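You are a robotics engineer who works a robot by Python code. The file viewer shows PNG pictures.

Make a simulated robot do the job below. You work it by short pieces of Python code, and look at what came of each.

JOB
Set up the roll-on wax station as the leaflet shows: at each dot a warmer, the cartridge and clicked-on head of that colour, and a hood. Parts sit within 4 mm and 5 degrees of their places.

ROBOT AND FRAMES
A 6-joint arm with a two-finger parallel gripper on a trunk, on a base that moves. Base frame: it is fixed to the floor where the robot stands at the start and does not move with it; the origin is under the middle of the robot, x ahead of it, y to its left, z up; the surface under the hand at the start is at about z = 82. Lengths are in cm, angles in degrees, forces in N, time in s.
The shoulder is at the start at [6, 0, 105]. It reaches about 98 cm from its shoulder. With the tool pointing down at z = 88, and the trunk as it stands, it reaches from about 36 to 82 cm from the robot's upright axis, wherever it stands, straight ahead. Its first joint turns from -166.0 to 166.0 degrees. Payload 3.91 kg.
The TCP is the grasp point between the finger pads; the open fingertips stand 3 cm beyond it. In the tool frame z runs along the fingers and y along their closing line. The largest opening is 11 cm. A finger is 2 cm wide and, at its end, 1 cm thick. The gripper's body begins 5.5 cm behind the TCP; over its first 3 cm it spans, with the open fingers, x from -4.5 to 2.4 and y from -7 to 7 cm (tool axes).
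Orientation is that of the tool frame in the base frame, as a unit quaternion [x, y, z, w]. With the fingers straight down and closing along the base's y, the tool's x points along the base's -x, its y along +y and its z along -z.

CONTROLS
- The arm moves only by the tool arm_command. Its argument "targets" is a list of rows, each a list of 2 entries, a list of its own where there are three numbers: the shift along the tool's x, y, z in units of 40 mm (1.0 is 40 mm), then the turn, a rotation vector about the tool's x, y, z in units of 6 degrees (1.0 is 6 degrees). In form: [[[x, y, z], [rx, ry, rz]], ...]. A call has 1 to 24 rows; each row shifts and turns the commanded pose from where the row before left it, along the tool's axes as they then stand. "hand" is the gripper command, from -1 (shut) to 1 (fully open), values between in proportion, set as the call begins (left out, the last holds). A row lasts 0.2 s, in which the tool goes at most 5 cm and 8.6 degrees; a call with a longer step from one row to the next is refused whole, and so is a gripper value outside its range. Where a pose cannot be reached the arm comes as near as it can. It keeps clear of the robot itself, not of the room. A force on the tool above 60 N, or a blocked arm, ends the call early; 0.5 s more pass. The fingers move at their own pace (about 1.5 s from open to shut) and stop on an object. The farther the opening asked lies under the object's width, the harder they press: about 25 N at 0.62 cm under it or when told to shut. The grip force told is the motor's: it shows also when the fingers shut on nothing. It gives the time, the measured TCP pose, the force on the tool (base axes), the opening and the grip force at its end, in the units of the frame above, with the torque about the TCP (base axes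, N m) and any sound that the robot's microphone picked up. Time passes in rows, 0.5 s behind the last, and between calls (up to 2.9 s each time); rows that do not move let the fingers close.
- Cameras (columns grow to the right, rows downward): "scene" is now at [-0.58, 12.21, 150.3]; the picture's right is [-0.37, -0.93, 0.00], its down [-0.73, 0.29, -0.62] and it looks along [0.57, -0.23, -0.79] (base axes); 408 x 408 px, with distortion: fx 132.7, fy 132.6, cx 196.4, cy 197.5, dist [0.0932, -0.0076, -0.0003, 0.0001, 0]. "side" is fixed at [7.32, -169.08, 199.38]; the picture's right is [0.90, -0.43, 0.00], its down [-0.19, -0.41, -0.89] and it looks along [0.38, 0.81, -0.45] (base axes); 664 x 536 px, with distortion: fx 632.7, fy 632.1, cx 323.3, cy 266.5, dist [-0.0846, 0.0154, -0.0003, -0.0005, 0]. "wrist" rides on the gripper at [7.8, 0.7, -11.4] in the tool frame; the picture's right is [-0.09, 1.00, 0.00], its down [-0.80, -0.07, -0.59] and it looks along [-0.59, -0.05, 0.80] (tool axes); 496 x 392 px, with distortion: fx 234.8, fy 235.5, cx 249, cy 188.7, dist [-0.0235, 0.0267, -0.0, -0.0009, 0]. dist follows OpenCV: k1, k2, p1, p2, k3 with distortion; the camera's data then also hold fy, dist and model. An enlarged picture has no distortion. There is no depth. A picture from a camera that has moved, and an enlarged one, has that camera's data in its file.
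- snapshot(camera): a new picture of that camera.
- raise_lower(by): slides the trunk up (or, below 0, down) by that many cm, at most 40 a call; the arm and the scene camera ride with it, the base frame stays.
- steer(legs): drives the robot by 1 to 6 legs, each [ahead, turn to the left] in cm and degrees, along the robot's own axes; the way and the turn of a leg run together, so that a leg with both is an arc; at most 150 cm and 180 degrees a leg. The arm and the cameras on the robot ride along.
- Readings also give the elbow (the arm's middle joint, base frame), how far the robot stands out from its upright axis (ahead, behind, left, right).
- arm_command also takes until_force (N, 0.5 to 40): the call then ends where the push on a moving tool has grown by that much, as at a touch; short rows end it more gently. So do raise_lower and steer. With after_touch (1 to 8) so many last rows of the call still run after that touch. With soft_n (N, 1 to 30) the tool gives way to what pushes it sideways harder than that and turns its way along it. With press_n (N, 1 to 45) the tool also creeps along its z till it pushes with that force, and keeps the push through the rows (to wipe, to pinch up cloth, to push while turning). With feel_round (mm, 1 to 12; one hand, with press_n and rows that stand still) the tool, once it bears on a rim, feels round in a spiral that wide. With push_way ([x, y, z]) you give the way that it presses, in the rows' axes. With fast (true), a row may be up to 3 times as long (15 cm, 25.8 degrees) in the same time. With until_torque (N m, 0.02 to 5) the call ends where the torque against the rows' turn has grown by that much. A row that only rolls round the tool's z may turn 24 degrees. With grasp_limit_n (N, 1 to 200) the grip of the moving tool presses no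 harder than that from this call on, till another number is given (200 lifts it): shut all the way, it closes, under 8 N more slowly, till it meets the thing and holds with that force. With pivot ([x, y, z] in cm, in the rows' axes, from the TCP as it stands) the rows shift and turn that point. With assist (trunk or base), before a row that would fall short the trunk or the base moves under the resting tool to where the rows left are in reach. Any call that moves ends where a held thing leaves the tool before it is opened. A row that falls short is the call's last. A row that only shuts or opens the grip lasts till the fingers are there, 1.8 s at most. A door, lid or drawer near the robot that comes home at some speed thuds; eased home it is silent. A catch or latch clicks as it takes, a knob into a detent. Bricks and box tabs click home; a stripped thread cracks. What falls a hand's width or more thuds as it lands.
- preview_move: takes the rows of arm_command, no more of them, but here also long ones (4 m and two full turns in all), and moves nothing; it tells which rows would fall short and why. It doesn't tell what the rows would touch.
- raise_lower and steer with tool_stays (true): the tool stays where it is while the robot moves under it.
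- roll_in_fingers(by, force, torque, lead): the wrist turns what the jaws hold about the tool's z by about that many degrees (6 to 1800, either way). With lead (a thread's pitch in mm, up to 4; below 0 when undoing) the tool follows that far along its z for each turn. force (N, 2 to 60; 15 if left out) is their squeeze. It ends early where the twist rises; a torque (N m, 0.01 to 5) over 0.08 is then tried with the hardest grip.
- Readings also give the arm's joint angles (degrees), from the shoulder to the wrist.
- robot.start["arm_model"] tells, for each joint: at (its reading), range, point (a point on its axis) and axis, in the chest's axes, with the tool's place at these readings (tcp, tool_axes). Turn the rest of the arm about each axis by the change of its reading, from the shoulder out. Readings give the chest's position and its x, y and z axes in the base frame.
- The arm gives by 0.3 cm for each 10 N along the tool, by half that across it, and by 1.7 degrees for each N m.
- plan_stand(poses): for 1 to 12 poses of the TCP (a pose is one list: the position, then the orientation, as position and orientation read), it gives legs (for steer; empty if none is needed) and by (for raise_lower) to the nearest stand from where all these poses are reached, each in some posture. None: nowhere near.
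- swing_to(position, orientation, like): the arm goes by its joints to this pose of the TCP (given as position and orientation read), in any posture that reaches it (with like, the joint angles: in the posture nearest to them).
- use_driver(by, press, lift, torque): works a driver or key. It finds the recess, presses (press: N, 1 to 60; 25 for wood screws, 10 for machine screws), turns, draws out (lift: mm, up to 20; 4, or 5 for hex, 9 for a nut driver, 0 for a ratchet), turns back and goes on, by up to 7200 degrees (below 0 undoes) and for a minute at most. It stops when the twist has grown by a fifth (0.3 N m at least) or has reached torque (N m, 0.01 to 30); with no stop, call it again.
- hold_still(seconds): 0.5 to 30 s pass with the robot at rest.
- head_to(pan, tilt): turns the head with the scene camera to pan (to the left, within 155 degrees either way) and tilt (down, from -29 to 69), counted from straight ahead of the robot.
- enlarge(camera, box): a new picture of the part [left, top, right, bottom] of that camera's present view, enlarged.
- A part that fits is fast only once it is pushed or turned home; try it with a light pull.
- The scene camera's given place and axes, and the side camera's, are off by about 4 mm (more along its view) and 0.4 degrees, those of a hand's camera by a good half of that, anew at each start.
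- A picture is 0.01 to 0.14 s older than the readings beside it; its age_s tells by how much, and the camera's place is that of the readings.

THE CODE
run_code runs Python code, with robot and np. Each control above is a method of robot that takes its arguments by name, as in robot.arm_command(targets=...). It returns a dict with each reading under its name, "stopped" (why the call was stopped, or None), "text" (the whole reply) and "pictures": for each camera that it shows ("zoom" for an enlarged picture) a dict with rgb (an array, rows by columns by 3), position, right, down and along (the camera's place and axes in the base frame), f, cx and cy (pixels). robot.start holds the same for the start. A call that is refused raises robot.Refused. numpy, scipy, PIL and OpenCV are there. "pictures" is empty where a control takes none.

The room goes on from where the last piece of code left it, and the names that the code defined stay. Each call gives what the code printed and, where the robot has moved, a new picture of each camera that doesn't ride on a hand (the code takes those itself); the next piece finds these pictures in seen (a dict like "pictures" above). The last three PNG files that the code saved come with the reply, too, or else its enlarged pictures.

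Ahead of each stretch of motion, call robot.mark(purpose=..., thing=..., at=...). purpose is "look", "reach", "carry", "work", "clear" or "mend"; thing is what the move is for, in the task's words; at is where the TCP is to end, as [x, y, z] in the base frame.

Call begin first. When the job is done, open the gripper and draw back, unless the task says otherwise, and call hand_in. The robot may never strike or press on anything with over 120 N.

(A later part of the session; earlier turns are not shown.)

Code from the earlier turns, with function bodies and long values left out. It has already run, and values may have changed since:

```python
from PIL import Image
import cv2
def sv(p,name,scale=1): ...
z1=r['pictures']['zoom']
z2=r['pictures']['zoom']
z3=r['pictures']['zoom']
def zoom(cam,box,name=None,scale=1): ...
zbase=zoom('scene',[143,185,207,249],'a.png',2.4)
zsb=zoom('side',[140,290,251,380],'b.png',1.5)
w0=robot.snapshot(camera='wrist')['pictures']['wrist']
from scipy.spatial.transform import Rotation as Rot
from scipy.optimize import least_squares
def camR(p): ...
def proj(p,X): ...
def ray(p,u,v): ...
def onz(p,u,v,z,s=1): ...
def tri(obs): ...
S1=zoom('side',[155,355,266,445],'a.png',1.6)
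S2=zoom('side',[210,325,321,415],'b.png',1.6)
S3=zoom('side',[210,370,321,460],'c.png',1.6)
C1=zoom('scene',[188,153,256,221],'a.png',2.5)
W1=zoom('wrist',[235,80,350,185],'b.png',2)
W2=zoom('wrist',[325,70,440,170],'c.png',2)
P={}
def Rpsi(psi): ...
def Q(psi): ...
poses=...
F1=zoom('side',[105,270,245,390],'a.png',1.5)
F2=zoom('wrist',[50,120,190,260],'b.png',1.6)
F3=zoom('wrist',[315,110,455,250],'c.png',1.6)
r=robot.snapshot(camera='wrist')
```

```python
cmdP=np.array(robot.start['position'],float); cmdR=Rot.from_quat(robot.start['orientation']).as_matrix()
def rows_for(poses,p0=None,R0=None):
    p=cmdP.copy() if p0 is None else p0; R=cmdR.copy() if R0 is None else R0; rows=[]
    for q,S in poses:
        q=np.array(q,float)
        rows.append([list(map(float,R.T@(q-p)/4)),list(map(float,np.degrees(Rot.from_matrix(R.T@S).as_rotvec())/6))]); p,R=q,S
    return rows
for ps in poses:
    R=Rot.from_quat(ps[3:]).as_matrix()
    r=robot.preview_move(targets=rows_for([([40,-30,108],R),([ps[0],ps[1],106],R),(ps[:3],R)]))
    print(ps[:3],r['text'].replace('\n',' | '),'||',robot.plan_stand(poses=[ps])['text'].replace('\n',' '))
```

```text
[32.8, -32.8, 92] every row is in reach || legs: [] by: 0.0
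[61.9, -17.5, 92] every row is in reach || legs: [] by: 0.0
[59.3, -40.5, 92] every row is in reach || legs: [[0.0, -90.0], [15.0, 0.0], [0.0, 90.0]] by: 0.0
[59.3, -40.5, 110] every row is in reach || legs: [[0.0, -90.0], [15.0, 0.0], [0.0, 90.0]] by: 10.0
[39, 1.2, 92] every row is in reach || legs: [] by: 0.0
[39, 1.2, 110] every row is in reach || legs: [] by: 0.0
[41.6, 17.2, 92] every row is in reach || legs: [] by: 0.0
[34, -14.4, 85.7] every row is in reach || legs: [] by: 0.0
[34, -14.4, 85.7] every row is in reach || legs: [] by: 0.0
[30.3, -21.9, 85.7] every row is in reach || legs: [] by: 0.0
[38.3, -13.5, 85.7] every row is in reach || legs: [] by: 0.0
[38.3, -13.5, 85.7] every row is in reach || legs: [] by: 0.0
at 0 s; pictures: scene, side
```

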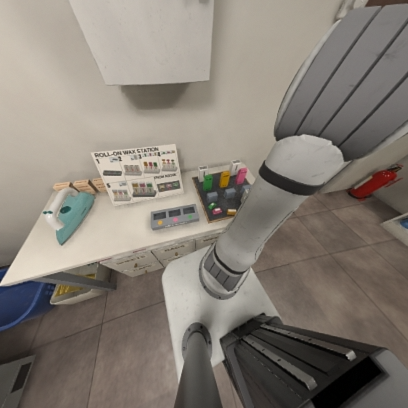

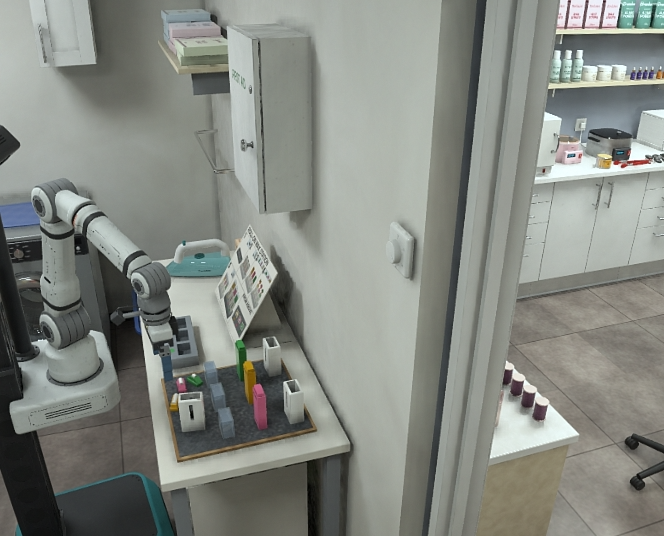

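```python
sc0=robot.start['pictures']['scene']; sd0=robot.start['pictures']['side']
print('leaflet top right',tri([(z1,353,81,1),(sd0,278,272,1)]))
print('leaflet top left',tri([(z1,12,125,1),(sd0,249,224,1)]))
print('leaflet bot right',tri([(z1,388,290,1),(S2,246,232,1.6)]))
print('leaflet bot left',onz(z1,98,345,82))
print('table back edge',onz(C1,0,274,81.7,2.5),onz(C1,820,141,81.7,2.5))
print('cab bottom front right',tri([(sc0,209,80,1),(sd0,262,213,1)]))
print('cab bottom front left',tri([(sc0,106,85,1),(sd0,235,172,1)]))
o,d=ray(sd0,311,209); print(o,d, onz(sd0,311,209,tri([(sc0,209,80,1),(sd0,262,213,1)])[0][2]))
print('table front edge',onz(w0,182,36,81.7),onz(w0,490,48,81.7))
# fingertips in wrist cam
T=np.array(robot.start['position']); 
for pic,s in ((F2,1.6),(F3,1.6),(F1,1.5)):
    pts=[T+cmdR@np.array([x,y,3]) for y in(-5.5,5.5) for x in (1,-1)]
    print((proj(pic,pts)+.5)*s-.5)
print(cmdR.T@(w0['position']-T), camR(w0)@cmdR)
```

```text
leaflet top right (array([ 70.247,  -2.809, 108.242]), [0.4, 0.4])
leaflet top left (array([ 75.208,  38.828, 108.242]), [0.8, 0.8])
leaflet bot right (array([55.138, -0.773, 82.015]), [0.5, 0.5])
leaflet bot left [61.267 41.432 82.   ]
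table back edge [ 75.699 -10.551  81.7  ] [ 69.576 -55.877  81.7  ]
cab bottom front right (array([ 60.715, -17.255, 135.29 ]), [0.5, 0.5])
cab bottom front left (array([ 64.631,  18.414, 135.533]), [0.28, 0.28])
[   7.32 -169.08  199.38] [ 0.379  0.849 -0.368] [ 73.333 -21.449 135.29 ]
table front edge [ 19.943 -48.758  81.7  ] [26.03  -2.027 81.7  ]
[[ 610.051  130.546]
 [ 645.694  240.302]
 [1341.542   71.364]
 [1325.886  189.313]]
[[-563.946  175.295]
 [-528.39   284.781]
 [ 165.744  116.259]
 [ 150.127  233.918]]
[[438.451 708.581]
 [494.691 693.987]
 [372.556 547.447]
 [425.945 534.455]]
[  7.78   0.62 -11.34] [[-0.088  0.996  0.002]
 [-0.801 -0.07  -0.594]
 [-0.592 -0.054  0.804]]
at 0 s; pictures: none, as the robot has not moved
```

```python
PR={}   # name: [value, prior, sigma]
def par(n,v,s): PR[n]=[v,v,s]
for c,st,sr in (('scene',.4,.4),('side',.4,.4),('wrist',.22,.22)):
    for i in range(3): par(f'{c}t{i}',0,st*(1.5 if i==2 else 1)); par(f'{c}r{i}',0,sr)
def newpose(k):
    for i in range(3): par(f'{k}t{i}',0,.035); par(f'{k}r{i}',0,.1)
newpose('p0')
for p in (z1,z2,zbase,C1,sc0): p['cam']='scene'
for p in (S1,S2,S3,zsb,F1,sd0,z3): p['cam']='side'
for p in (W1,W2,w0,F2,F3): p['cam']='wrist'; p['pose']='p0'
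def V(): return {k:v[0] for k,v in PR.items()}
def cor(p,v=None):
    v=v or V(); c=p['cam']
    if '_R' not in p: p['_R']=camR(p)
    t=np.array([v[f'{c}t{i}'] for i in range(3)],float); r=np.array([v[f'{c}r{i}'] for i in range(3)],float)
    if p.get('pose'):
        k=p['pose']; t=t+[v[f'{k}t{i}'] for i in range(3)]; r=r+[v[f'{k}r{i}'] for i in range(3)]
    R=cv2.Rodrigues(np.radians(r))[0].T@p['_R']
    q=dict(p); q['position']=p['position']+p['_R'].T@t; q['right'],q['down'],q['along']=R; return q
def solve(fun,free,loss='soft_l1'):
    v=V()
    def f(x):
        v.update(zip(free,x)); r=np.asarray(fun(v))
        if loss=='cauchy': r=np.sign(r)*np.sqrt(np.log1p(r*r))
        return np.concatenate([r,[(v[k]-PR[k][1])/PR[k][2] for k in free]])
    s=least_squares(f,[v[k] for k in free],x_scale=1.0,diff_step=None,max_nfev=25)
    for k,x in zip(free,s.x): PR[k][0]=float(x)
    sd=np.sqrt(np.diag(np.linalg.inv(s.jac.T@s.jac)))
    return s,dict(zip(free,sd))
init={'wA':(32.8,-32.8,-16),'wB':(61.9,-17.5,83),'wC':(59.3,-40.5,84),'cG':(52.4,-16.5,83),'cY':(51.2,-28,83),'cP':(49.9,-39.5,83),'h1':(43,-15.5,83.5),'h2':(41.7,-27,83.5),'h3':(40.5,-38.4,83.5),'B':(40.3,9.2,80.6)}
for k,(x,y,a) in init.items(): par(k+'x',x,5);par(k+'y',y,5);par(k+'a',a,10)
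for k,x in dict(wi=5.15,wj=2.5,wz=93.1,ci=4.25,cj=1.65,cz=94.6,hi=5.85,hj=3.2,hz=88.3,Bi=6.6,Bj=4.15,Bz=85.5,Bp=8.1).items(): par(k,x,2)
def loc(v,k,X):
    a=np.radians(v[k+'a']); X=np.atleast_2d(X); c,s=np.cos(a),np.sin(a)
    return np.stack([v[k+'x']+c*X[:,0]-s*X[:,1],v[k+'y']+s*X[:,0]+c*X[:,1],X[:,2]],1)
SG=[(1,1),(1,-1),(-1,-1),(-1,1)]
def corners(v,k):
    t=k[0]
    if t=='B': return loc(v,k,np.array([[n*v['Bp']+a*v['Bi']/2,b*v['Bj']/2,v['Bz']] for n in(-1,0,1) for a,b in SG]))
    return loc(v,k,np.array([[a*v[t+'i']/2,b*v[t+'j']/2,v[t+'z']] for a,b in SG]))
OBS=[]
for k in init:
    if k=='B':
        L=[(zbase,u,w,2.4) for u,w in [(771,331),(793,422),(599,361),(615,455),(558,369),(574,463),(381,401),(391,497),(340,408),(348,505),(157,441),(160,541)]]
        idx=[2,3,1,0,6,7,5,4,10,11,9,8]
        L+=[(zsb,u,w,1.5) for u,w in [(466,563),(347,581),(450,465),(334,482),(445,444),(330,461),(430,353),(425,332),(410,247)]]; idx+=[2,3,1,0,6,7,5,10,9]
        OBS+=[(k,i,o) for i,o in zip(idx,L)]
    else:
        for o in P[k]:
            X=tri(o)[0]; i=np.argmin(np.linalg.norm(corners(V(),k)-X,axis=1)); OBS+=[(k,i,q) for q in o]
FREEP=P['rollers']+P['tray']
def fpts(v):
    cc={}; r=[]
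    def C(p):
        if id(p) not in cc: cc[id(p)]=cor(p,v)
        return cc[id(p)]
    cs={k:corners(v,k) for k in init}
    for k,i,(p,u,w,s) in OBS: r+=list(((proj(C(p),cs[k][i])[0]+.5)*s-.5-[u,w])/1.5)
    for o in FREEP:
        oo=[(C(p),u,w,s) for p,u,w,s in o]; X=tri(oo)[0]
        for p,u,w,s in oo: r+=list(((proj(p,X)[0]+.5)*s-.5-[u,w])/6)
    return r
s,sd=solve(fpts,list(PR))
print(np.sqrt(np.mean(s.fun**2)))
print({k:(round(v[0],2),round(float(sd[k]),2)) for k,v in PR.items()})
```

```text
0.46030720864615
{'scenet0': (-0.07, 0.31), 'scener0': (0.17, 0.18), 'scenet1': (-0.01, 0.29), 'scener1': (0.07, 0.17), 'scenet2': (0.4, 0.34), 'scener2': (0.18, 0.13), 'sidet0': (0.08, 0.36), 'sider0': (0.31, 0.08), 'sidet1': (-0.02, 0.3), 'sider1': (0.11, 0.13), 'sidet2': (-0.08, 0.54), 'sider2': (0.09, 0.13), 'wristt0': (0.0, 0.19), 'wristr0': (-0.13, 0.17), 'wristt1': (-0.06, 0.19), 'wristr1': (0.1, 0.19), 'wristt2': (-0.07, 0.27), 'wristr2': (-0.03, 0.17), 'p0t0': (0.0, 0.03), 'p0r0': (-0.03, 0.1), 'p0t1': (-0.0, 0.03), 'p0r1': (0.02, 0.1), 'p0t2': (-0.0, 0.03), 'p0r2': (-0.01, 0.1), 'wAx': (32.91, 0.24), 'wAy': (-32.71, 0.21), 'wAa': (-15.52, 0.32), 'wBx': (62.06, 0.31), 'wBy': (-17.42, 0.27), 'wBa': (83.19, 0.47), 'wCx': (59.49, 0.29), 'wCy': (-40.32, 0.25), 'wCa': (83.82, 0.44), 'cGx': (52.64, 0.29), 'cGy': (-16.36, 0.25), 'cGa': (82.87, 0.54), 'cYx': (51.38, 0.28), 'cYy': (-27.82, 0.24), 'cYa': (83.33, 0.52), 'cPx': (50.09, 0.27), 'cPy': (-39.26, 0.23), 'cPa': (83.58, 0.5), 'h1x': (43.19, 0.27), 'h1y': (-15.29, 0.25), 'h1a': (83.65, 0.38), 'h2x': (41.9, 0.26), 'h2y': (-26.73, 0.23), 'h2a': (83.56, 0.37), 'h3x': (40.63, 0.25), 'h3y': (-38.17, 0.22), 'h3a': (83.73, 0.3), 'Bx': (40.53, 0.3), 'By': (9.14, 0.3), 'Ba': (80.62, 0.18), 'wi': (5.11, 0.03), 'wj': (2.5, 0.02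), 'wz': (93.81, 0.29), 'ci': (4.25, 0.03), 'cj': (1.65, 0.02), 'cz': (95.25, 0.29), 'hi': (5.81, 0.03), 'hj': (3.2, 0.02), 'hz': (89.06, 0.3), 'Bi': (6.5, 0.04), 'Bj': (4.12, 0.03), 'Bz': (86.56, 0.32), 'Bp': (8.0, 0.04)}
at 0 s; pictures: none, as the robot has not moved
```

```python
from scipy.spatial.transform import Slerp
def H(op): return float(np.clip(op/5.5-1,-1,1))
last=None; npose=0
def psi_of(R): return np.degrees(np.arctan2(R[1,0],R[0,0]))%360
def brief(r):
    R=Rot.from_quat(r['orientation']).as_matrix()
    print('t',r['clock'],'pos',r['position'],'cmd',cmdP,'rot err',np.degrees(Rot.from_matrix(R@cmdR.T).as_rotvec()).round(2),'F',r['ft_force'],'T',r['ft_torque'],'open',r['opening'],'grip',r['finger_force'],'| stopped:',r['stopped'],
      {k:r[k] for k in r if k not in robot.start and k!='pictures'})
def send(poses,**kw):
    global cmdP,cmdR,last,npose
    r=robot.arm_command(targets=rows_for(poses),**kw)
    cmdP=np.array(poses[-1][0],float); cmdR=poses[-1][1]; last=r; npose+=1; brief(r)
    if r['stopped'] or 'press_n' in kw or 'soft_n' in kw: cmdP=np.array(r['position'],float)
    return r
def path(way,R1=None,vmax=4.0,acc=1.3,rad=5,wmax=7.5,turn=(0,1)):
    R1=cmdR if R1 is None else R1
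    W=[cmdP]+[np.array(w,float) for w in way]; pts=[W[0]]
    for i in range(1,len(W)-1):
        a,b,c=W[i-1],W[i],W[i+1]; la,lc=np.linalg.norm(a-b),np.linalg.norm(c-b)
        A=b+(a-b)/la*min(rad,la*(.5 if i>1 else .8)); C=b+(c-b)/lc*min(rad,lc*(.5 if i<len(W)-2 else .8))
        pts+=[(1-t)**2*A+2*t*(1-t)*b+t*t*C for t in np.linspace(0,1,15)]
    pts=np.array(pts+[W[-1]]); s=np.r_[0,np.cumsum(np.linalg.norm(np.diff(pts,axis=0),axis=1)+1e-9)]; L=s[-1]
    rv=Rot.from_matrix(cmdR.T@R1).as_rotvec(); ang=np.degrees(np.linalg.norm(rv))
    for n in range(1,25):
        k=np.arange(n); w=np.minimum(np.minimum((k+.6)*acc,(n-k-.4)*acc),vmax)
        u=np.cumsum(w)/w.sum(); tt=np.clip((u-turn[0])/(turn[1]-turn[0]),0,1)
        if w.sum()>=L and np.max(np.diff(np.r_[0,tt]))*ang<=wmax: break
    return [(np.array([np.interp(x*L,s,pts[:,j]) for j in range(3)]),cmdR@Rot.from_rotvec(rv*t).as_matrix()) for x,t in zip(u,tt)]
def tag(p,cam):
    p['cam']=cam
    if cam=='wrist':
        k=f'p{npose}'; p['pose']=k
        if k+'t0' not in PR: newpose(k)
    p['tcp']=np.array(last['position'],float); p['tR']=Rot.from_quat(last['orientation']).as_matrix(); p['open']=last['opening']
    return p
def snap(cam='wrist',name=None,scale=2):
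    p=tag(robot.snapshot(camera=cam)['pictures'][cam],cam)
    if name: sv(p,name,scale)
    return p
def zm(cam,box,name=None,scale=2): return tag(zoom(cam,[int(b) for b in box],name,scale),cam)
v=V()
tgt=[v['wAx'],v['wAy'],99.0]
robot.mark(purpose='reach',thing='warmer',at=[v['wAx'],v['wAy'],92.8])
r=send(path([[v['wAx'],v['wAy'],103],tgt],Rpsi(v['wAa']+180)),hand=H(6.6))
print(r['text'])
wa=snap('wrist','a.png'); wa1=zm('wrist',[150,70,350,228],'b.png')
```

```text
t 2.1 pos [33.0, -32.69, 98.8] cmd [ 32.91  -32.709  99.   ] rot err [ 0.02  0.11 -0.11] F [0.6, 0.4, 0.4] T [0.01, 0.02, 0.0] open 6.67 grip 0.0 | stopped: None {"joints allow a turn about the tool's z of": [200.0, -130.0]}
clock: 2.1
position: [33.0, -32.69, 98.8]
orientation: [0.136, 0.991, 0.0, -0.001]
ft_force: [0.6, 0.4, 0.4]
ft_torque: [0.01, 0.02, 0.0]
opening: 6.67
finger_force: 0.0
joint angles: [50.5, 14.2, 0.0, 120.6, -0.1, 45.3, -34.7]
elbow: [14.69, -10.34, 142.58]
joints allow a turn about the tool's z of: [200.0, -130.0]
trunk travel left (down, up): [-47.5, 13.5]
robot x, y, heading: [0.21, -0.13, -0.1]
stands out: [38.8, 26.0, 26.3, 38.8]
chest position: [-0.13, -0.01, 104.87]
chest axes: [[1.0, 0.0001, -0.0001], [-0.0001, 1.0, 0.0], [0.0001, 0.0, 1.0]]
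head pan, tilt: [-21.5, 51.9]
at 2 s; pictures: scene, side, a.png, b.png
```

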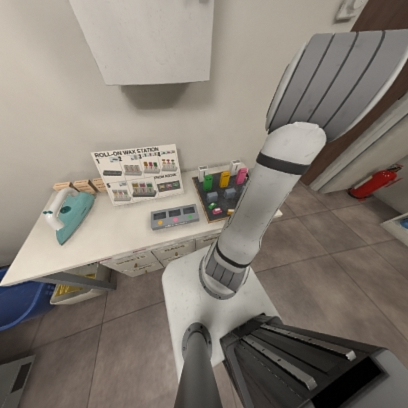

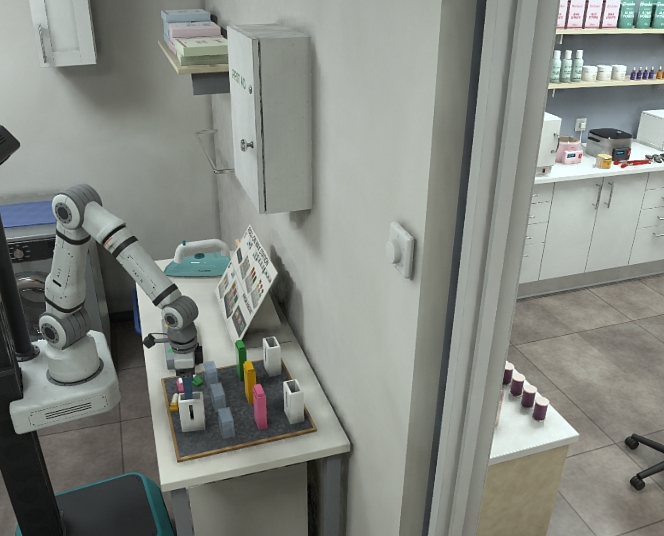

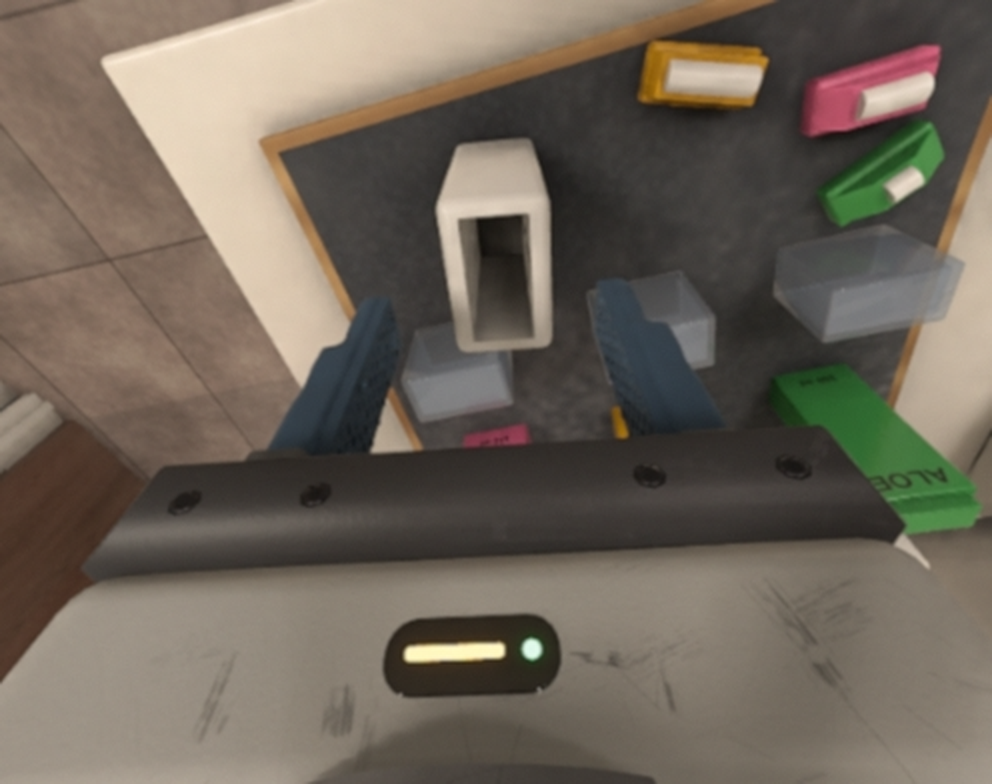

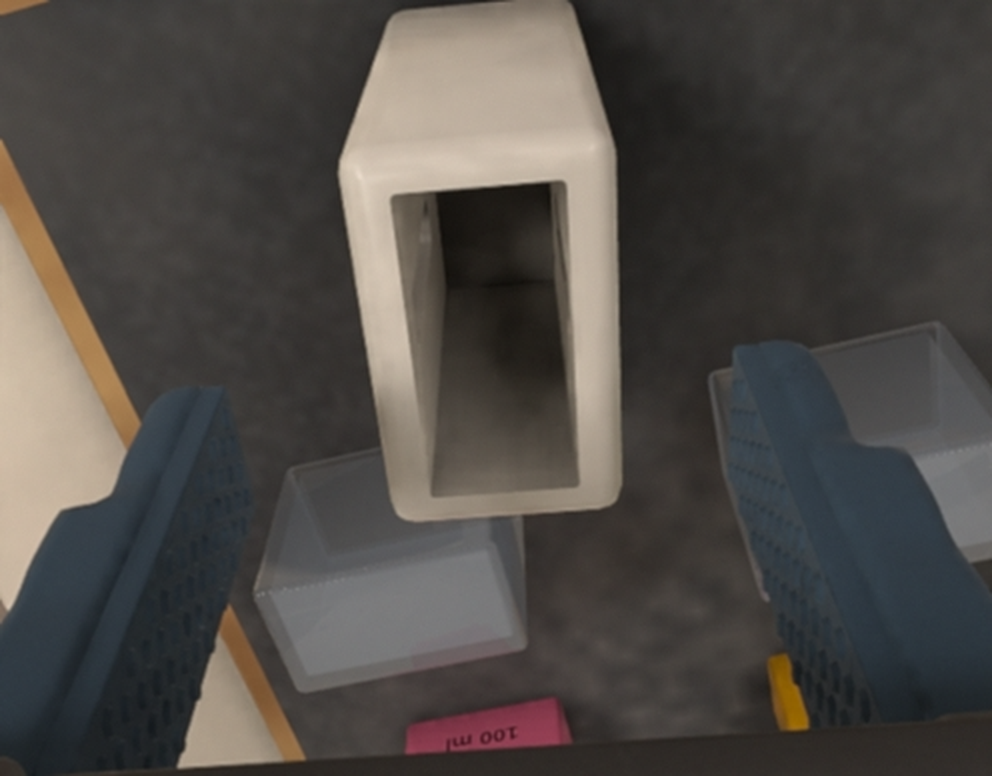

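```python
print(wa['tR'].T@(wa['position']-wa['tcp']), camR(wa)@wa['tR'], wa1['position'],wa['position'])
wa2=zm('wrist',[190,60,335,180]); wa3=zm('wrist',[310,0,490,142],'c.png'); wa4=zm('wrist',[370,100,495,275])
for k,x in dict(wI=6.3,wJ=3.8,wr=.4,z0=82.9,cI=4.9,cJ=2.3,cn=.8,cr=.15,nr=.05,hr=.12,BI=26,BJ=10,Bo=1.3,Br=.4,zt=82.3).items(): par(k,x,.1 if k.endswith('r') else 1.5)
for t in 'wch': par(t+'H',PR[t+'z'][0]-82.9,1.5)
# objects: k -> type, frame. frame(v,k,pic) gives (R,t) of the object's bottom centre
OBJ={k:dict(t=k[0],z='z0') for k in init}; OBJ['B']['z']=None
def frame(v,k,p=None):
    o=OBJ[k]; a=np.radians(v[k+'a']); c,s=np.cos(a),np.sin(a); R=np.array([[c,-s,0],[s,c,0],[0,0,1.]])
    if k+'u' in v: R=cv2.Rodrigues(np.radians([v[k+'u'],v[k+'v'],0.]))[0]@R
    t=np.array([v[k+'x'],v[k+'y'],v[o['z']] if o['z'] else 0.])
    if o.get('held'):  # given in the upright tool frame (x as tool x, z up)
        M=p['tR']@np.diag([1,-1,-1.]); return M@R,p['tcp']+M@t
    return R,t
def boxes(v,t):  # (lo,hi,radius)
    b=lambda I,J,z0,z1,r,oy=0:(np.array([-I/2,oy-J/2,z0]),np.array([I/2,oy+J/2,z1]),r)
    if t=='w': return [b(v['wI'],v['wJ'],0,v['wH'],v['wr'])]
    if t=='c': return [b(v['cI'],v['cJ'],0,v['cH']-v['cn'],v['cr']),b(v['ci'],v['cj'],v['cH']-v['cn']-.1,v['cH'],v['nr'])]
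    if t=='h': return [b(v['hi'],v['hj'],0,v['hH'],v['hr'])]
    if t=='B': return [b(v['BI'],v['BJ'],v['zt'],v['Bz'],v['Br'],v['Bo'])]
    if t=='r': return [b(v['rI'],v['rJ'],0,v['rH'],v['rr'])]
BE=[(ax,s1,s2) for ax in range(3) for s1 in(0,1) for s2 in(0,1)]
def edges(v,t):  # rows: P0,P1,r
    E=[]
    for lo,hi,r in boxes(v,t):
        lh=(lo+r,hi-r)
        for ax,s1,s2 in BE:
            a1,a2=(ax+1)%3,(ax+2)%3; A=np.zeros(3);A[a1]=lh[s1][a1];A[a2]=lh[s2][a2];B=A.copy();A[ax]=lh[0][ax];B[ax]=lh[1][ax];E.append([*A,*B,r])
    def quad(cx,I,J,z):
        C=[[cx+a*I/2,b*J/2,z] for a,b in SG]
        for i in range(4): E.append([*C[i],*C[(i+1)%4],0])
    if t=='w': quad(0,v['wi'],v['wj'],v['wH'])
    if t=='B':
        for n in(-1,0,1): quad(n*v['Bp'],v['Bi'],v['Bj'],v['Bz'])
    return np.array(E)
def hit(o,X,lo,hi):
    d=X-o; d[np.abs(d)<1e-9]=1e-9; t0=(lo-o)/d;t1=(hi-o)/d
    a=np.minimum(t0,t1).max(1);b=np.maximum(t0,t1).min(1); return (a<b)&(a<1)&(b>0)
from scipy.ndimage import map_coordinates,gaussian_filter
def detect(p,keys,occ=None,win=5,thr=5,step=7):
    v=V(); q=cor(p,v); out=[]
    if '_g' not in p: p['_g']=gaussian_filter(p['rgb'].astype(float),(.7,.7,0))
    G=p['_g']; Hh,Ww=G.shape[:2]
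    for k in keys:
        t=OBJ[k]['t']; R,T=frame(v,k,p); E=edges(v,t); bx=boxes(v,t); oc=R.T@(q['position']-T)
        for ei,e in enumerate(E):
            A,B,r=e[:3],e[3:6],e[6]; n=np.cross(A-oc,B-oc); n/=np.linalg.norm(n); side=0
            if ei<12*len(bx):
                ax,s1,s2=BE[ei%12]; c1=n[(ax+1)%3]*(2*s1-1); c2=n[(ax+2)%3]*(2*s2-1)
                if c1*c2<=0: continue
                side=np.sign(c1)
            ab=np.array([A,B])+side*r*n
            if (((ab@R.T+T)-q['position'])@q['along']).min()<2: continue
            uv=proj(q,ab@R.T+T); L=np.linalg.norm(uv[1]-uv[0])
            if L<6 or L>3000: continue
            tt=np.linspace(.1,.9,int(np.clip(L/step,2,16)))[:,None]; X=(ab[0]*(1-tt)+ab[1]*tt)@R.T+T
            ok=np.ones(len(X),bool)
            for k2 in (occ or keys):
                R2,T2=frame(v,k2,p)
                for bi,(lo,hi,r2) in enumerate(boxes(v,OBJ[k2]['t'])):
                    if k2==k and (bi==ei//12 or side==0): continue
                    m=.02 if k2==k else .12
                    ok&=~hit(R2.T@(q['position']-T2),(X-T2)@R2,lo-m,hi+m)
            if 'tcp' in p:
                o2=p['tR'].T@(q['position']-p['tcp']); X2=(X-p['tcp'])@p['tR']; h=p['open']/2
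                for lo,hi in (([-1.3,h-.15,-6],[1.3,h+1.5,3.3]),([-1.3,-h-1.5,-6],[1.3,-h+.15,3.3]),([-1.3,h,-6],[1.3,h+2.2,1]),([-1.3,-h-2.2,-6],[1.3,-h,1]),([-4.7,-7.2,-25],[2.7,7.2,-5.2])):
                    ok&=~hit(o2,X2.copy(),np.array(lo),np.array(hi))
            U=proj(q,X); d=(uv[1]-uv[0])/L; nn=np.array([-d[1],d[0]]); ss=np.arange(-win-1,win+1.01,.25)
            for u in U[ok]:
                if not(win+1<u[0]<Ww-win-2 and win+1<u[1]<Hh-win-2): continue
                if 'mask' in p and p['mask'](u): continue
                pp=u+ss[:,None]*nn; pr=np.stack([map_coordinates(G[...,c],[pp[:,1],pp[:,0]],order=1) for c in range(3)],1)
                g=np.linalg.norm(pr[4:]-pr[:-4],axis=1); s2_=ss[2:-2]; i=np.argmax(g*np.exp(-(s2_/(1.5*win))**2))
                if g[i]<thr or i<3 or i>len(g)-4: continue
                w=np.clip(g[max(i-6,0):i+7]-.6*g[i],0,None); s0=(w*s2_[max(i-6,0):i+7]).sum()/w.sum()
                out.append((k,ei,side,u+s0*nn))
    D={}
    for k in keys:
        L=[o for o in out if o[0]==k]
        if L: D[k]=dict(e=np.array([o[1] for o in L]),s=np.array([o[2] for o in L]),uv=np.array([o[3] for o in L]),d=np.array([p['_R']@ray(p,*o[3])[1] for o in L]))
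    p['D']=D; p['keys']=keys; p['occ']=occ; return len(out)
def eres(v,pics,sig=1.0):
    r=[];EE={}
    for p in pics:
        q=cor(p,v); Rc=np.array([q['right'],q['down'],q['along']])
        for k,D in p['D'].items():
            t=OBJ[k]['t']
            if t not in EE: EE[t]=edges(v,t)
            R,T=frame(v,k,p); E=EE[t][D['e']]; oc=R.T@(q['position']-T); d=D['d']@Rc@R
            A=E[:,:3]-oc;B=E[:,3:6]-oc; n=np.cross(A,B); n/=np.linalg.norm(n,axis=1)[:,None]
            off=(D['s']*E[:,6])[:,None]*n; n=np.cross(A+off,B+off); n/=np.linalg.norm(n,axis=1)[:,None]
            r.append((n*d).sum(1)*p['f']/sig/p.get('sig',1))
    return np.concatenate(r)
def overlay(p,name,s=2,keys=None,pts=True):
    v=V(); q=cor(p,v); im=cv2.resize(p['rgb'],None,fx=s,fy=s,interpolation=cv2.INTER_CUBIC)
    f=lambda u:tuple(int(x) for x in np.round(((u+.5)*s-.5)*16))
    for k in keys or p['keys']:
        t=OBJ[k]['t'];R,T=frame(v,k,p);oc=R.T@(q['position']-T);nb=12*len(boxes(v,t))
        for ei,e in enumerate(edges(v,t)):
            A,B,r=e[:3],e[3:6],e[6]; n=np.cross(A-oc,B-oc); n/=np.linalg.norm(n); side=0
            if ei<nb:
                ax,s1,s2=BE[ei%12]; c1=n[(ax+1)%3]*(2*s1-1); c2=n[(ax+2)%3]*(2*s2-1)
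                if c1*c2<=0: continue
                side=np.sign(c1)
            X=(np.array([A,B])+side*r*n)@R.T+T
            if ((X-q['position'])@q['along']).min()<2: continue
            uv=proj(q,X)
            if np.abs(uv).max()<5000: cv2.line(im,f(uv[0]),f(uv[1]),(0,255,255),1,cv2.LINE_AA,4)
        if pts and k in p.get('D',{}):
            for u in p['D'][k]['uv']: cv2.circle(im,f(u),24,(255,0,0),-1,cv2.LINE_AA,4)
    Image.fromarray(im).save(name)
for p in (z1,z2,zbase,C1,S1,S2,S3,zsb,F1,W1,W2,w0): p['tcp']=np.array(robot.start['position']);p['tR']=Rpsi(180);p['open']=11.2
C1['mask']=lambda u:(u[0]*2.5-660)*(1020-375)/(1020-660)+u[1]*2.5>1000
ALL=list(init)
for p,n in ((wa2,'a.png'),(C1,'b.png')): p['keys']=ALL; overlay(p,n)
```

```text
[  7.861   0.66  -11.515] [[-0.091  0.996 -0.   ]
 [-0.8   -0.073 -0.595]
 [-0.592 -0.054  0.804]] [ 25.63 -29.94 110.33] [ 25.63 -29.94 110.33]
at 2 s; pictures: c.png, a.png, b.png
```

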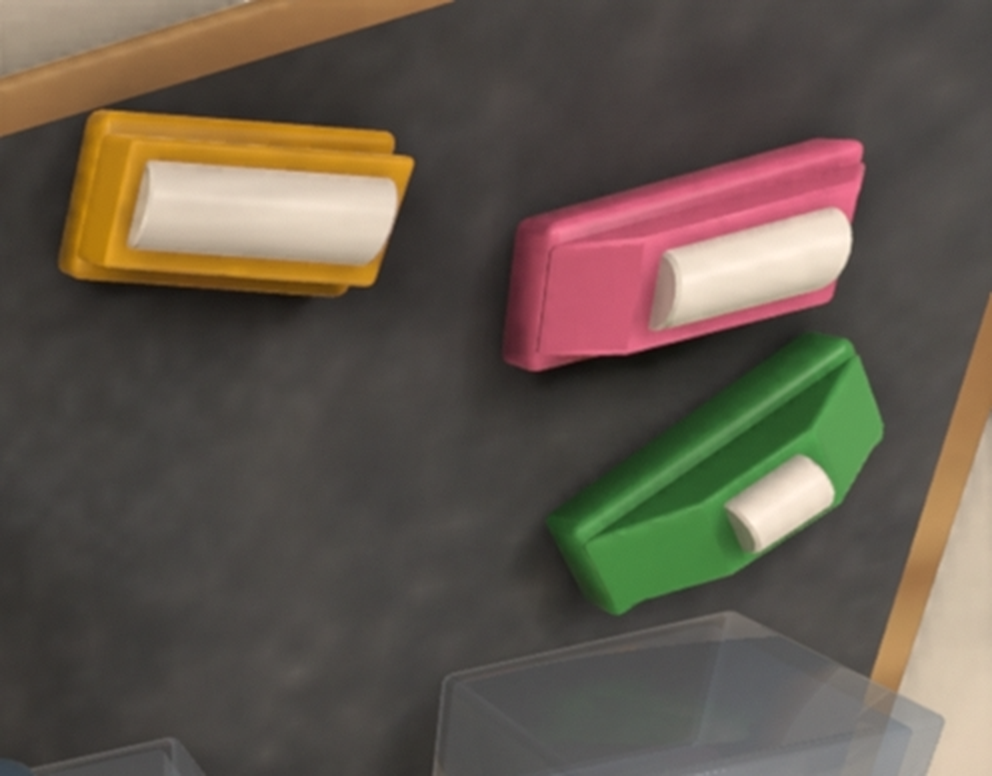

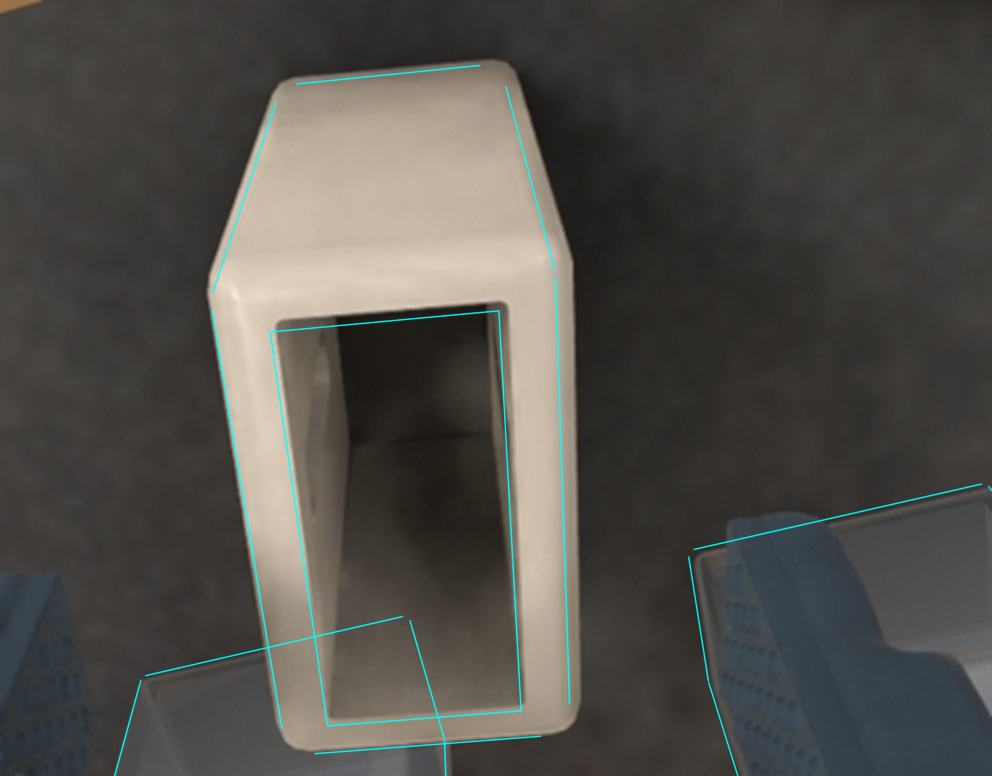

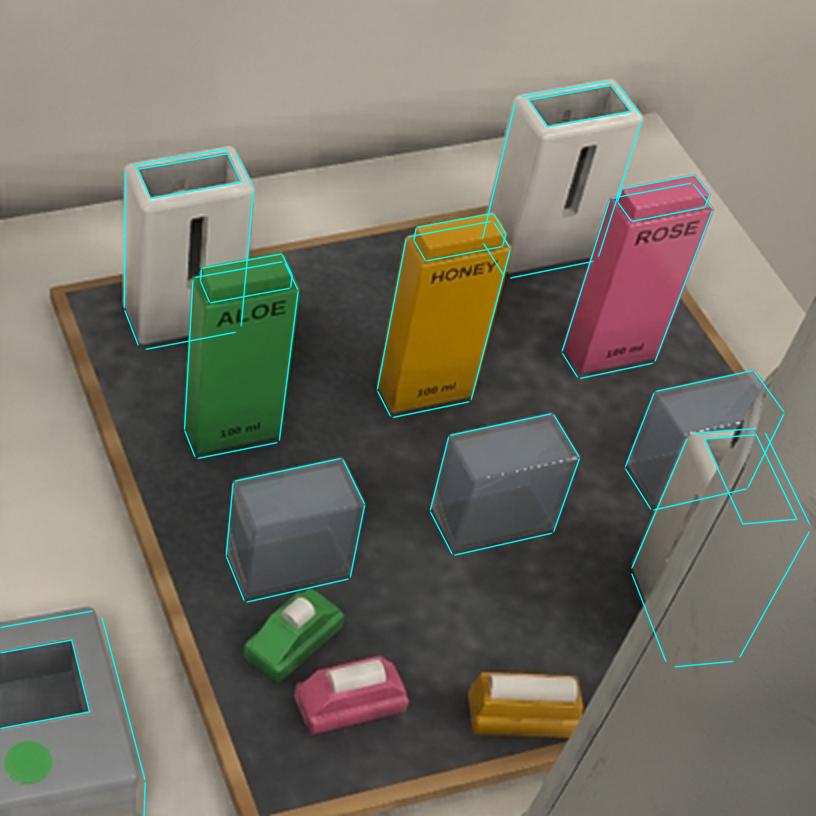

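```python
import time
def newpose(k):
    for i in range(3): par(f'{k}t{i}',0,.05); par(f'{k}r{i}',0,.1)
newpose('p0');newpose('p1')
PICS=[zbase,C1,S1,S2,S3,zsb,W1,W2,wa2,wa4]
t0=time.time()
for win in (7,4,3):
    n=[detect(p,ALL,win=win) for p in PICS]
    s,sd=solve(lambda v:eres(v,PICS,1.0),[k for k in PR if k not in('wz','cz','hz')],'cauchy')
    print(n,[round(float(np.median(np.abs(eres(V(),[p])))),2) for p in PICS],time.time()-t0)
print({k:(round(PR[k][0],2),round(float(sd[k]),2)) for k in sd})
overlay(wa2,'a.png');overlay(zbase,'b.png');overlay(S2,'c.png',1.5)
```

```text
[160, 314, 417, 411, 340, 185, 218, 28, 145, 102] [0.15, 0.15, 0.12, 0.14, 0.11, 0.13, 0.1, 0.25, 0.12, 0.13] 9.22711181640625
[157, 314, 447, 426, 355, 189, 219, 29, 163, 101] [0.15, 0.13, 0.1, 0.12, 0.1, 0.11, 0.1, 0.22, 0.12, 0.13] 15.225017786026001
[162, 313, 445, 430, 360, 191, 218, 29, 163, 99] [0.14, 0.12, 0.11, 0.11, 0.11, 0.11, 0.1, 0.24, 0.11, 0.13] 20.38982605934143
{'scenet0': (-0.1, 0.24), 'scener0': (0.07, 0.1), 'scenet1': (-0.09, 0.22), 'scener1': (-0.01, 0.12), 'scenet2': (0.5, 0.28), 'scener2': (0.04, 0.1), 'sidet0': (-0.01, 0.29), 'sider0': (0.28, 0.04), 'sidet1': (-0.23, 0.23), 'sider1': (0.14, 0.11), 'sidet2': (-0.14, 0.44), 'sider2': (-0.08, 0.06), 'wristt0': (0.06, 0.16), 'wristr0': (-0.17, 0.08), 'wristt1': (-0.02, 0.17), 'wristr1': (0.21, 0.1), 'wristt2': (0.07, 0.22), 'wristr2': (-0.06, 0.11), 'p0t0': (0.01, 0.04), 'p0r0': (-0.0, 0.07), 'p0t1': (-0.02, 0.04), 'p0r1': (0.02, 0.07), 'p0t2': (-0.01, 0.04), 'p0r2': (0.04, 0.07), 'wAx': (33.01, 0.17), 'wAy': (-32.6, 0.16), 'wAa': (-15.83, 0.15), 'wBx': (62.18, 0.21), 'wBy': (-17.26, 0.2), 'wBa': (83.56, 0.22), 'wCx': (59.66, 0.19), 'wCy': (-40.13, 0.18), 'wCa': (83.55, 0.19), 'cGx': (52.73, 0.2), 'cGy': (-16.21, 0.19), 'cGa':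 (83.43, 0.26), 'cYx': (51.47, 0.19), 'cYy': (-27.65, 0.18), 'cYa': (83.69, 0.23), 'cPx': (50.22, 0.18), 'cPy': (-39.06, 0.17), 'cPa': (83.68, 0.22), 'h1x': (43.28, 0.19), 'h1y': (-15.15, 0.18), 'h1a': (83.61, 0.2), 'h2x': (42.01, 0.18), 'h2y': (-26.59, 0.17), 'h2a': (83.73, 0.18), 'h3x': (40.76, 0.17), 'h3y': (-38.01, 0.16), 'h3a': (83.77, 0.18), 'Bx': (40.59, 0.22), 'By': (9.29, 0.23), 'Ba': (80.83, 0.13), 'wi': (5.14, 0.02), 'wj': (2.53, 0.01), 'ci': (4.32, 0.07), 'cj': (1.69, 0.03), 'hi': (5.86, 0.02), 'hj': (3.28, 0.01), 'Bi': (6.55, 0.03), 'Bj': (4.14, 0.02), 'Bz': (86.41, 0.25), 'Bp': (8.01, 0.03), 'p1t0': (-0.01, 0.04), 'p1r0': (-0.03, 0.07), 'p1t1': (0.02, 0.04), 'p1r1': (0.02, 0.07), 'p1t2': (0.01, 0.04), 'p1r2': (-0.05, 0.07), 'wI': (6.42, 0.02), 'wJ': (4.01, 0.01), 'wr': (0.41, 0.02), 'z0': (83.24, 0.25), 'cI': (5.01, 0.05), 'cJ': (2.41, 0.02), 'cn': (0.82, 0.05), 'cr': (0.2, 0.05), 'nr': (0.05, 0.09), 'hr': (0.11, 0.03), 'BI': (25.51, 0.09), 'BJ': (10.18, 0.05), 'Bo': (1.07, 0.02), 'Br': (0.41, 0.06), 'zt': (81.91, 0.25), 'wH': (10.48, 0.03), 'cH': (11.95, 0.05), 'hH': (5.74, 0.03)}
at 2 s; pictures: a.png, b.png, c.png
```

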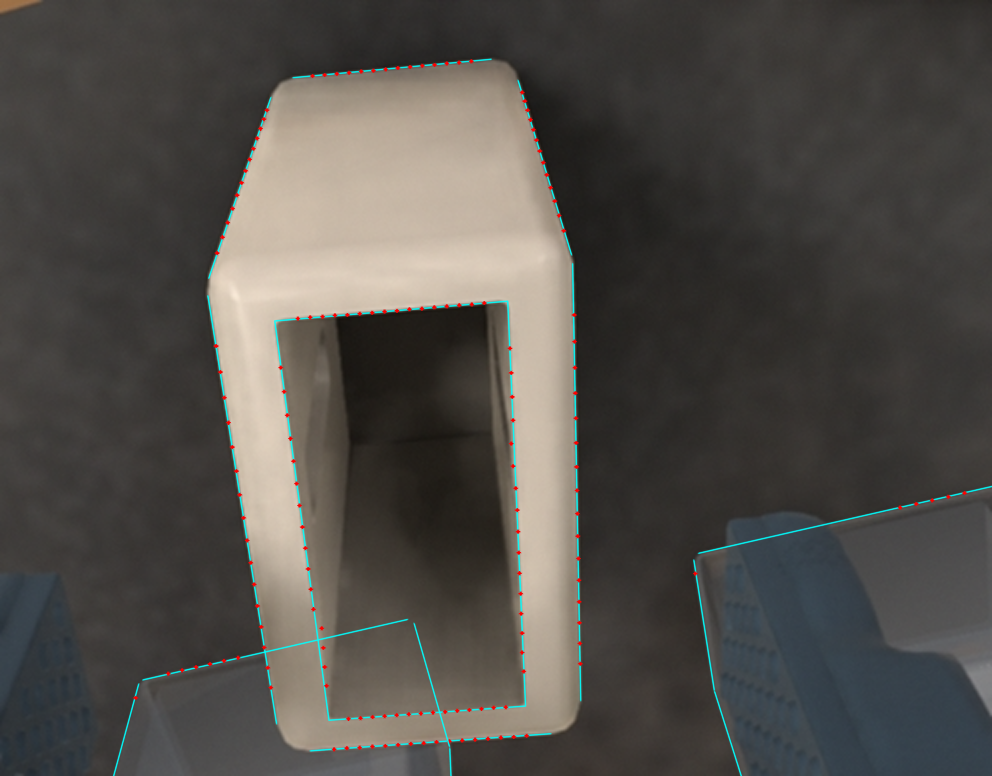

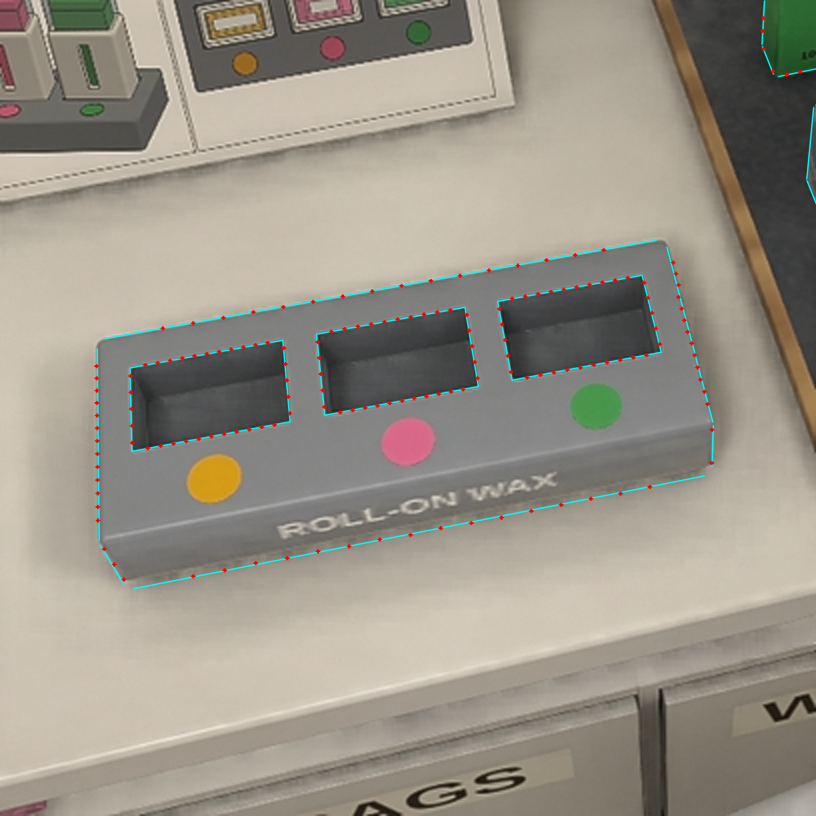

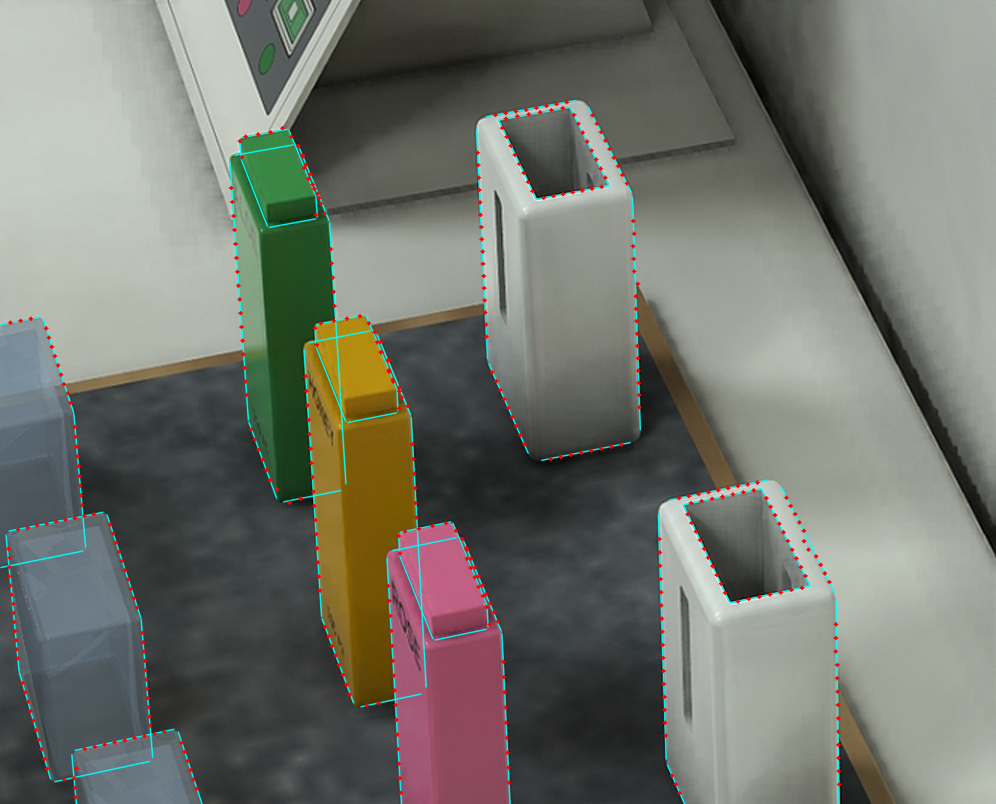

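```python
MR=(camR(w0)@Rpsi(180)+camR(wa)@wa['tR'])/2; U_,_,Vt_=np.linalg.svd(MR); MR=U_@Vt_; MT=np.array([7.8,.68,-11.4])
print(MR)
def intool(p):
    q=dict(p); q.pop('_R',None); q['position']=MT.copy(); q['right'],q['down'],q['along']=MR; q['pose']=None; return cor(q)
for p,s,L in ((F2,1.6,[(585,138),(622,243)]),(F3,1.6,[(164,125),(150,237)]),(wa1,2,[(222,388),(252,497),(735,347),(727,460)])):
    for u,w in L: print(onz(intool(p),u,w,3,s))
sA=zm('side',[135,345,246,435],'a.png',1.6)
q=cor(sA)
for y in (-3.5,3.5,-4.5):
    print(y,((proj(q,[cmdP+cmdR@np.array([x,y,3]) for x in (1,-1)])+.5)*1.6-.5).round(0).tolist())
```

```text
[[-0.09   0.996  0.001]
 [-0.801 -0.072 -0.595]
 [-0.592 -0.054  0.804]]
[ 0.842 -5.74   3.   ]
[-1.089 -5.722  3.   ]
[0.797 5.676 3.   ]
[-1.13   5.695  3.   ]
[ 0.82  -3.551  3.   ]
[-0.963 -3.512  3.   ]
[0.817 3.468 3.   ]
[-0.943  3.424  3.   ]
-3.5 [[482.0, 505.0], [556.0, 497.0]]
3.5 [[488.0, 353.0], [559.0, 346.0]]
-4.5 [[482.0, 528.0], [555.0, 520.0]]
at 2 s; pictures: a.png
```

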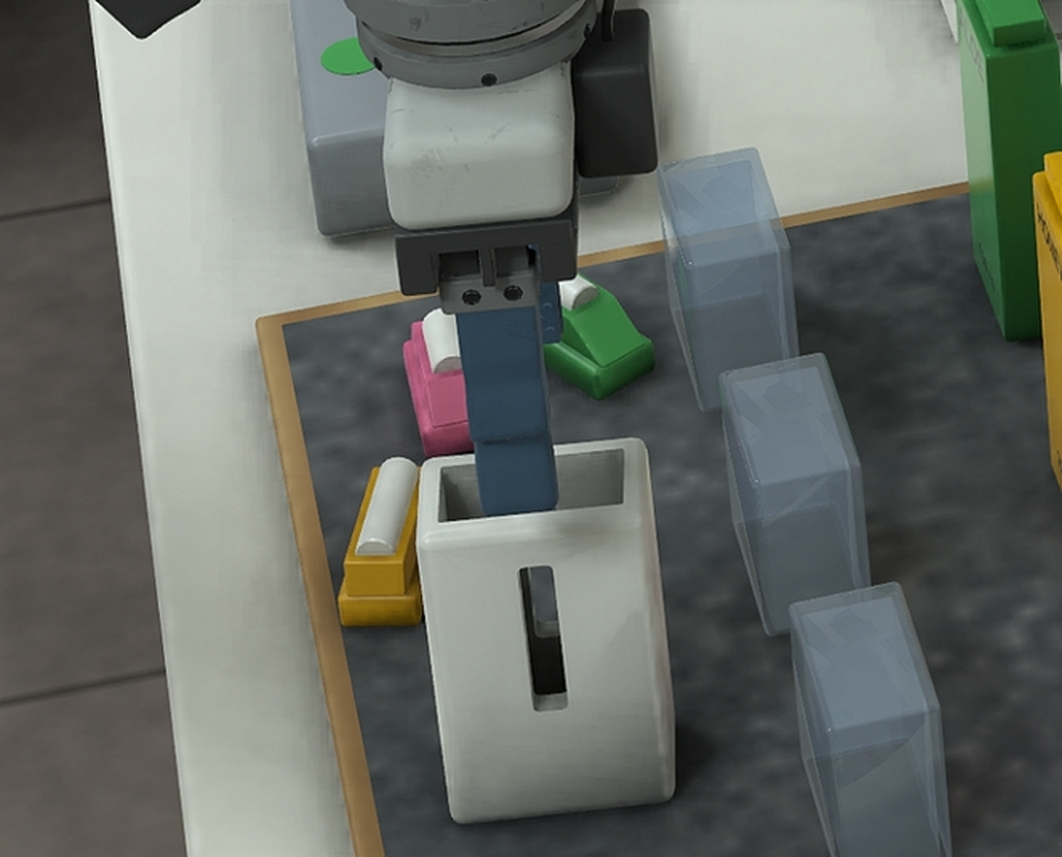

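```python
v=V()
g=[v['wAx'],v['wAy']+.03,93.2]
r=send(path([g],Rpsi(v['wAa']+180),vmax=2.2,acc=1.0))
r=send([(cmdP,cmdR)],hand=-1)
wg=zm('wrist',[150,70,350,228],'a.png')
```

```text
t 3.6 pos [32.93, -32.46, 93.24] cmd [ 33.012 -32.567  93.2  ] rot err [0.02 0.11 0.2 ] F [0.1, 0.4, -0.3] T [0.01, 0.01, 0.02] open 6.67 grip 0.1 | stopped: None {"joints allow a turn about the tool's z of": [200.0, -130.0]}
t 4.5 pos [32.93, -32.47, 93.22] cmd [ 33.012 -32.567  93.2  ] rot err [0.02 0.11 0.2 ] F [0.1, -0.3, 0.6] T [0.0, 0.01, 0.01] open 3.95 grip 25.0 | stopped: None {'mean force': [0.08, 0.02, 0.08], "joints allow a turn about the tool's z of": [200.0, -130.0]}
at 5 s; pictures: scene, side, a.png
```

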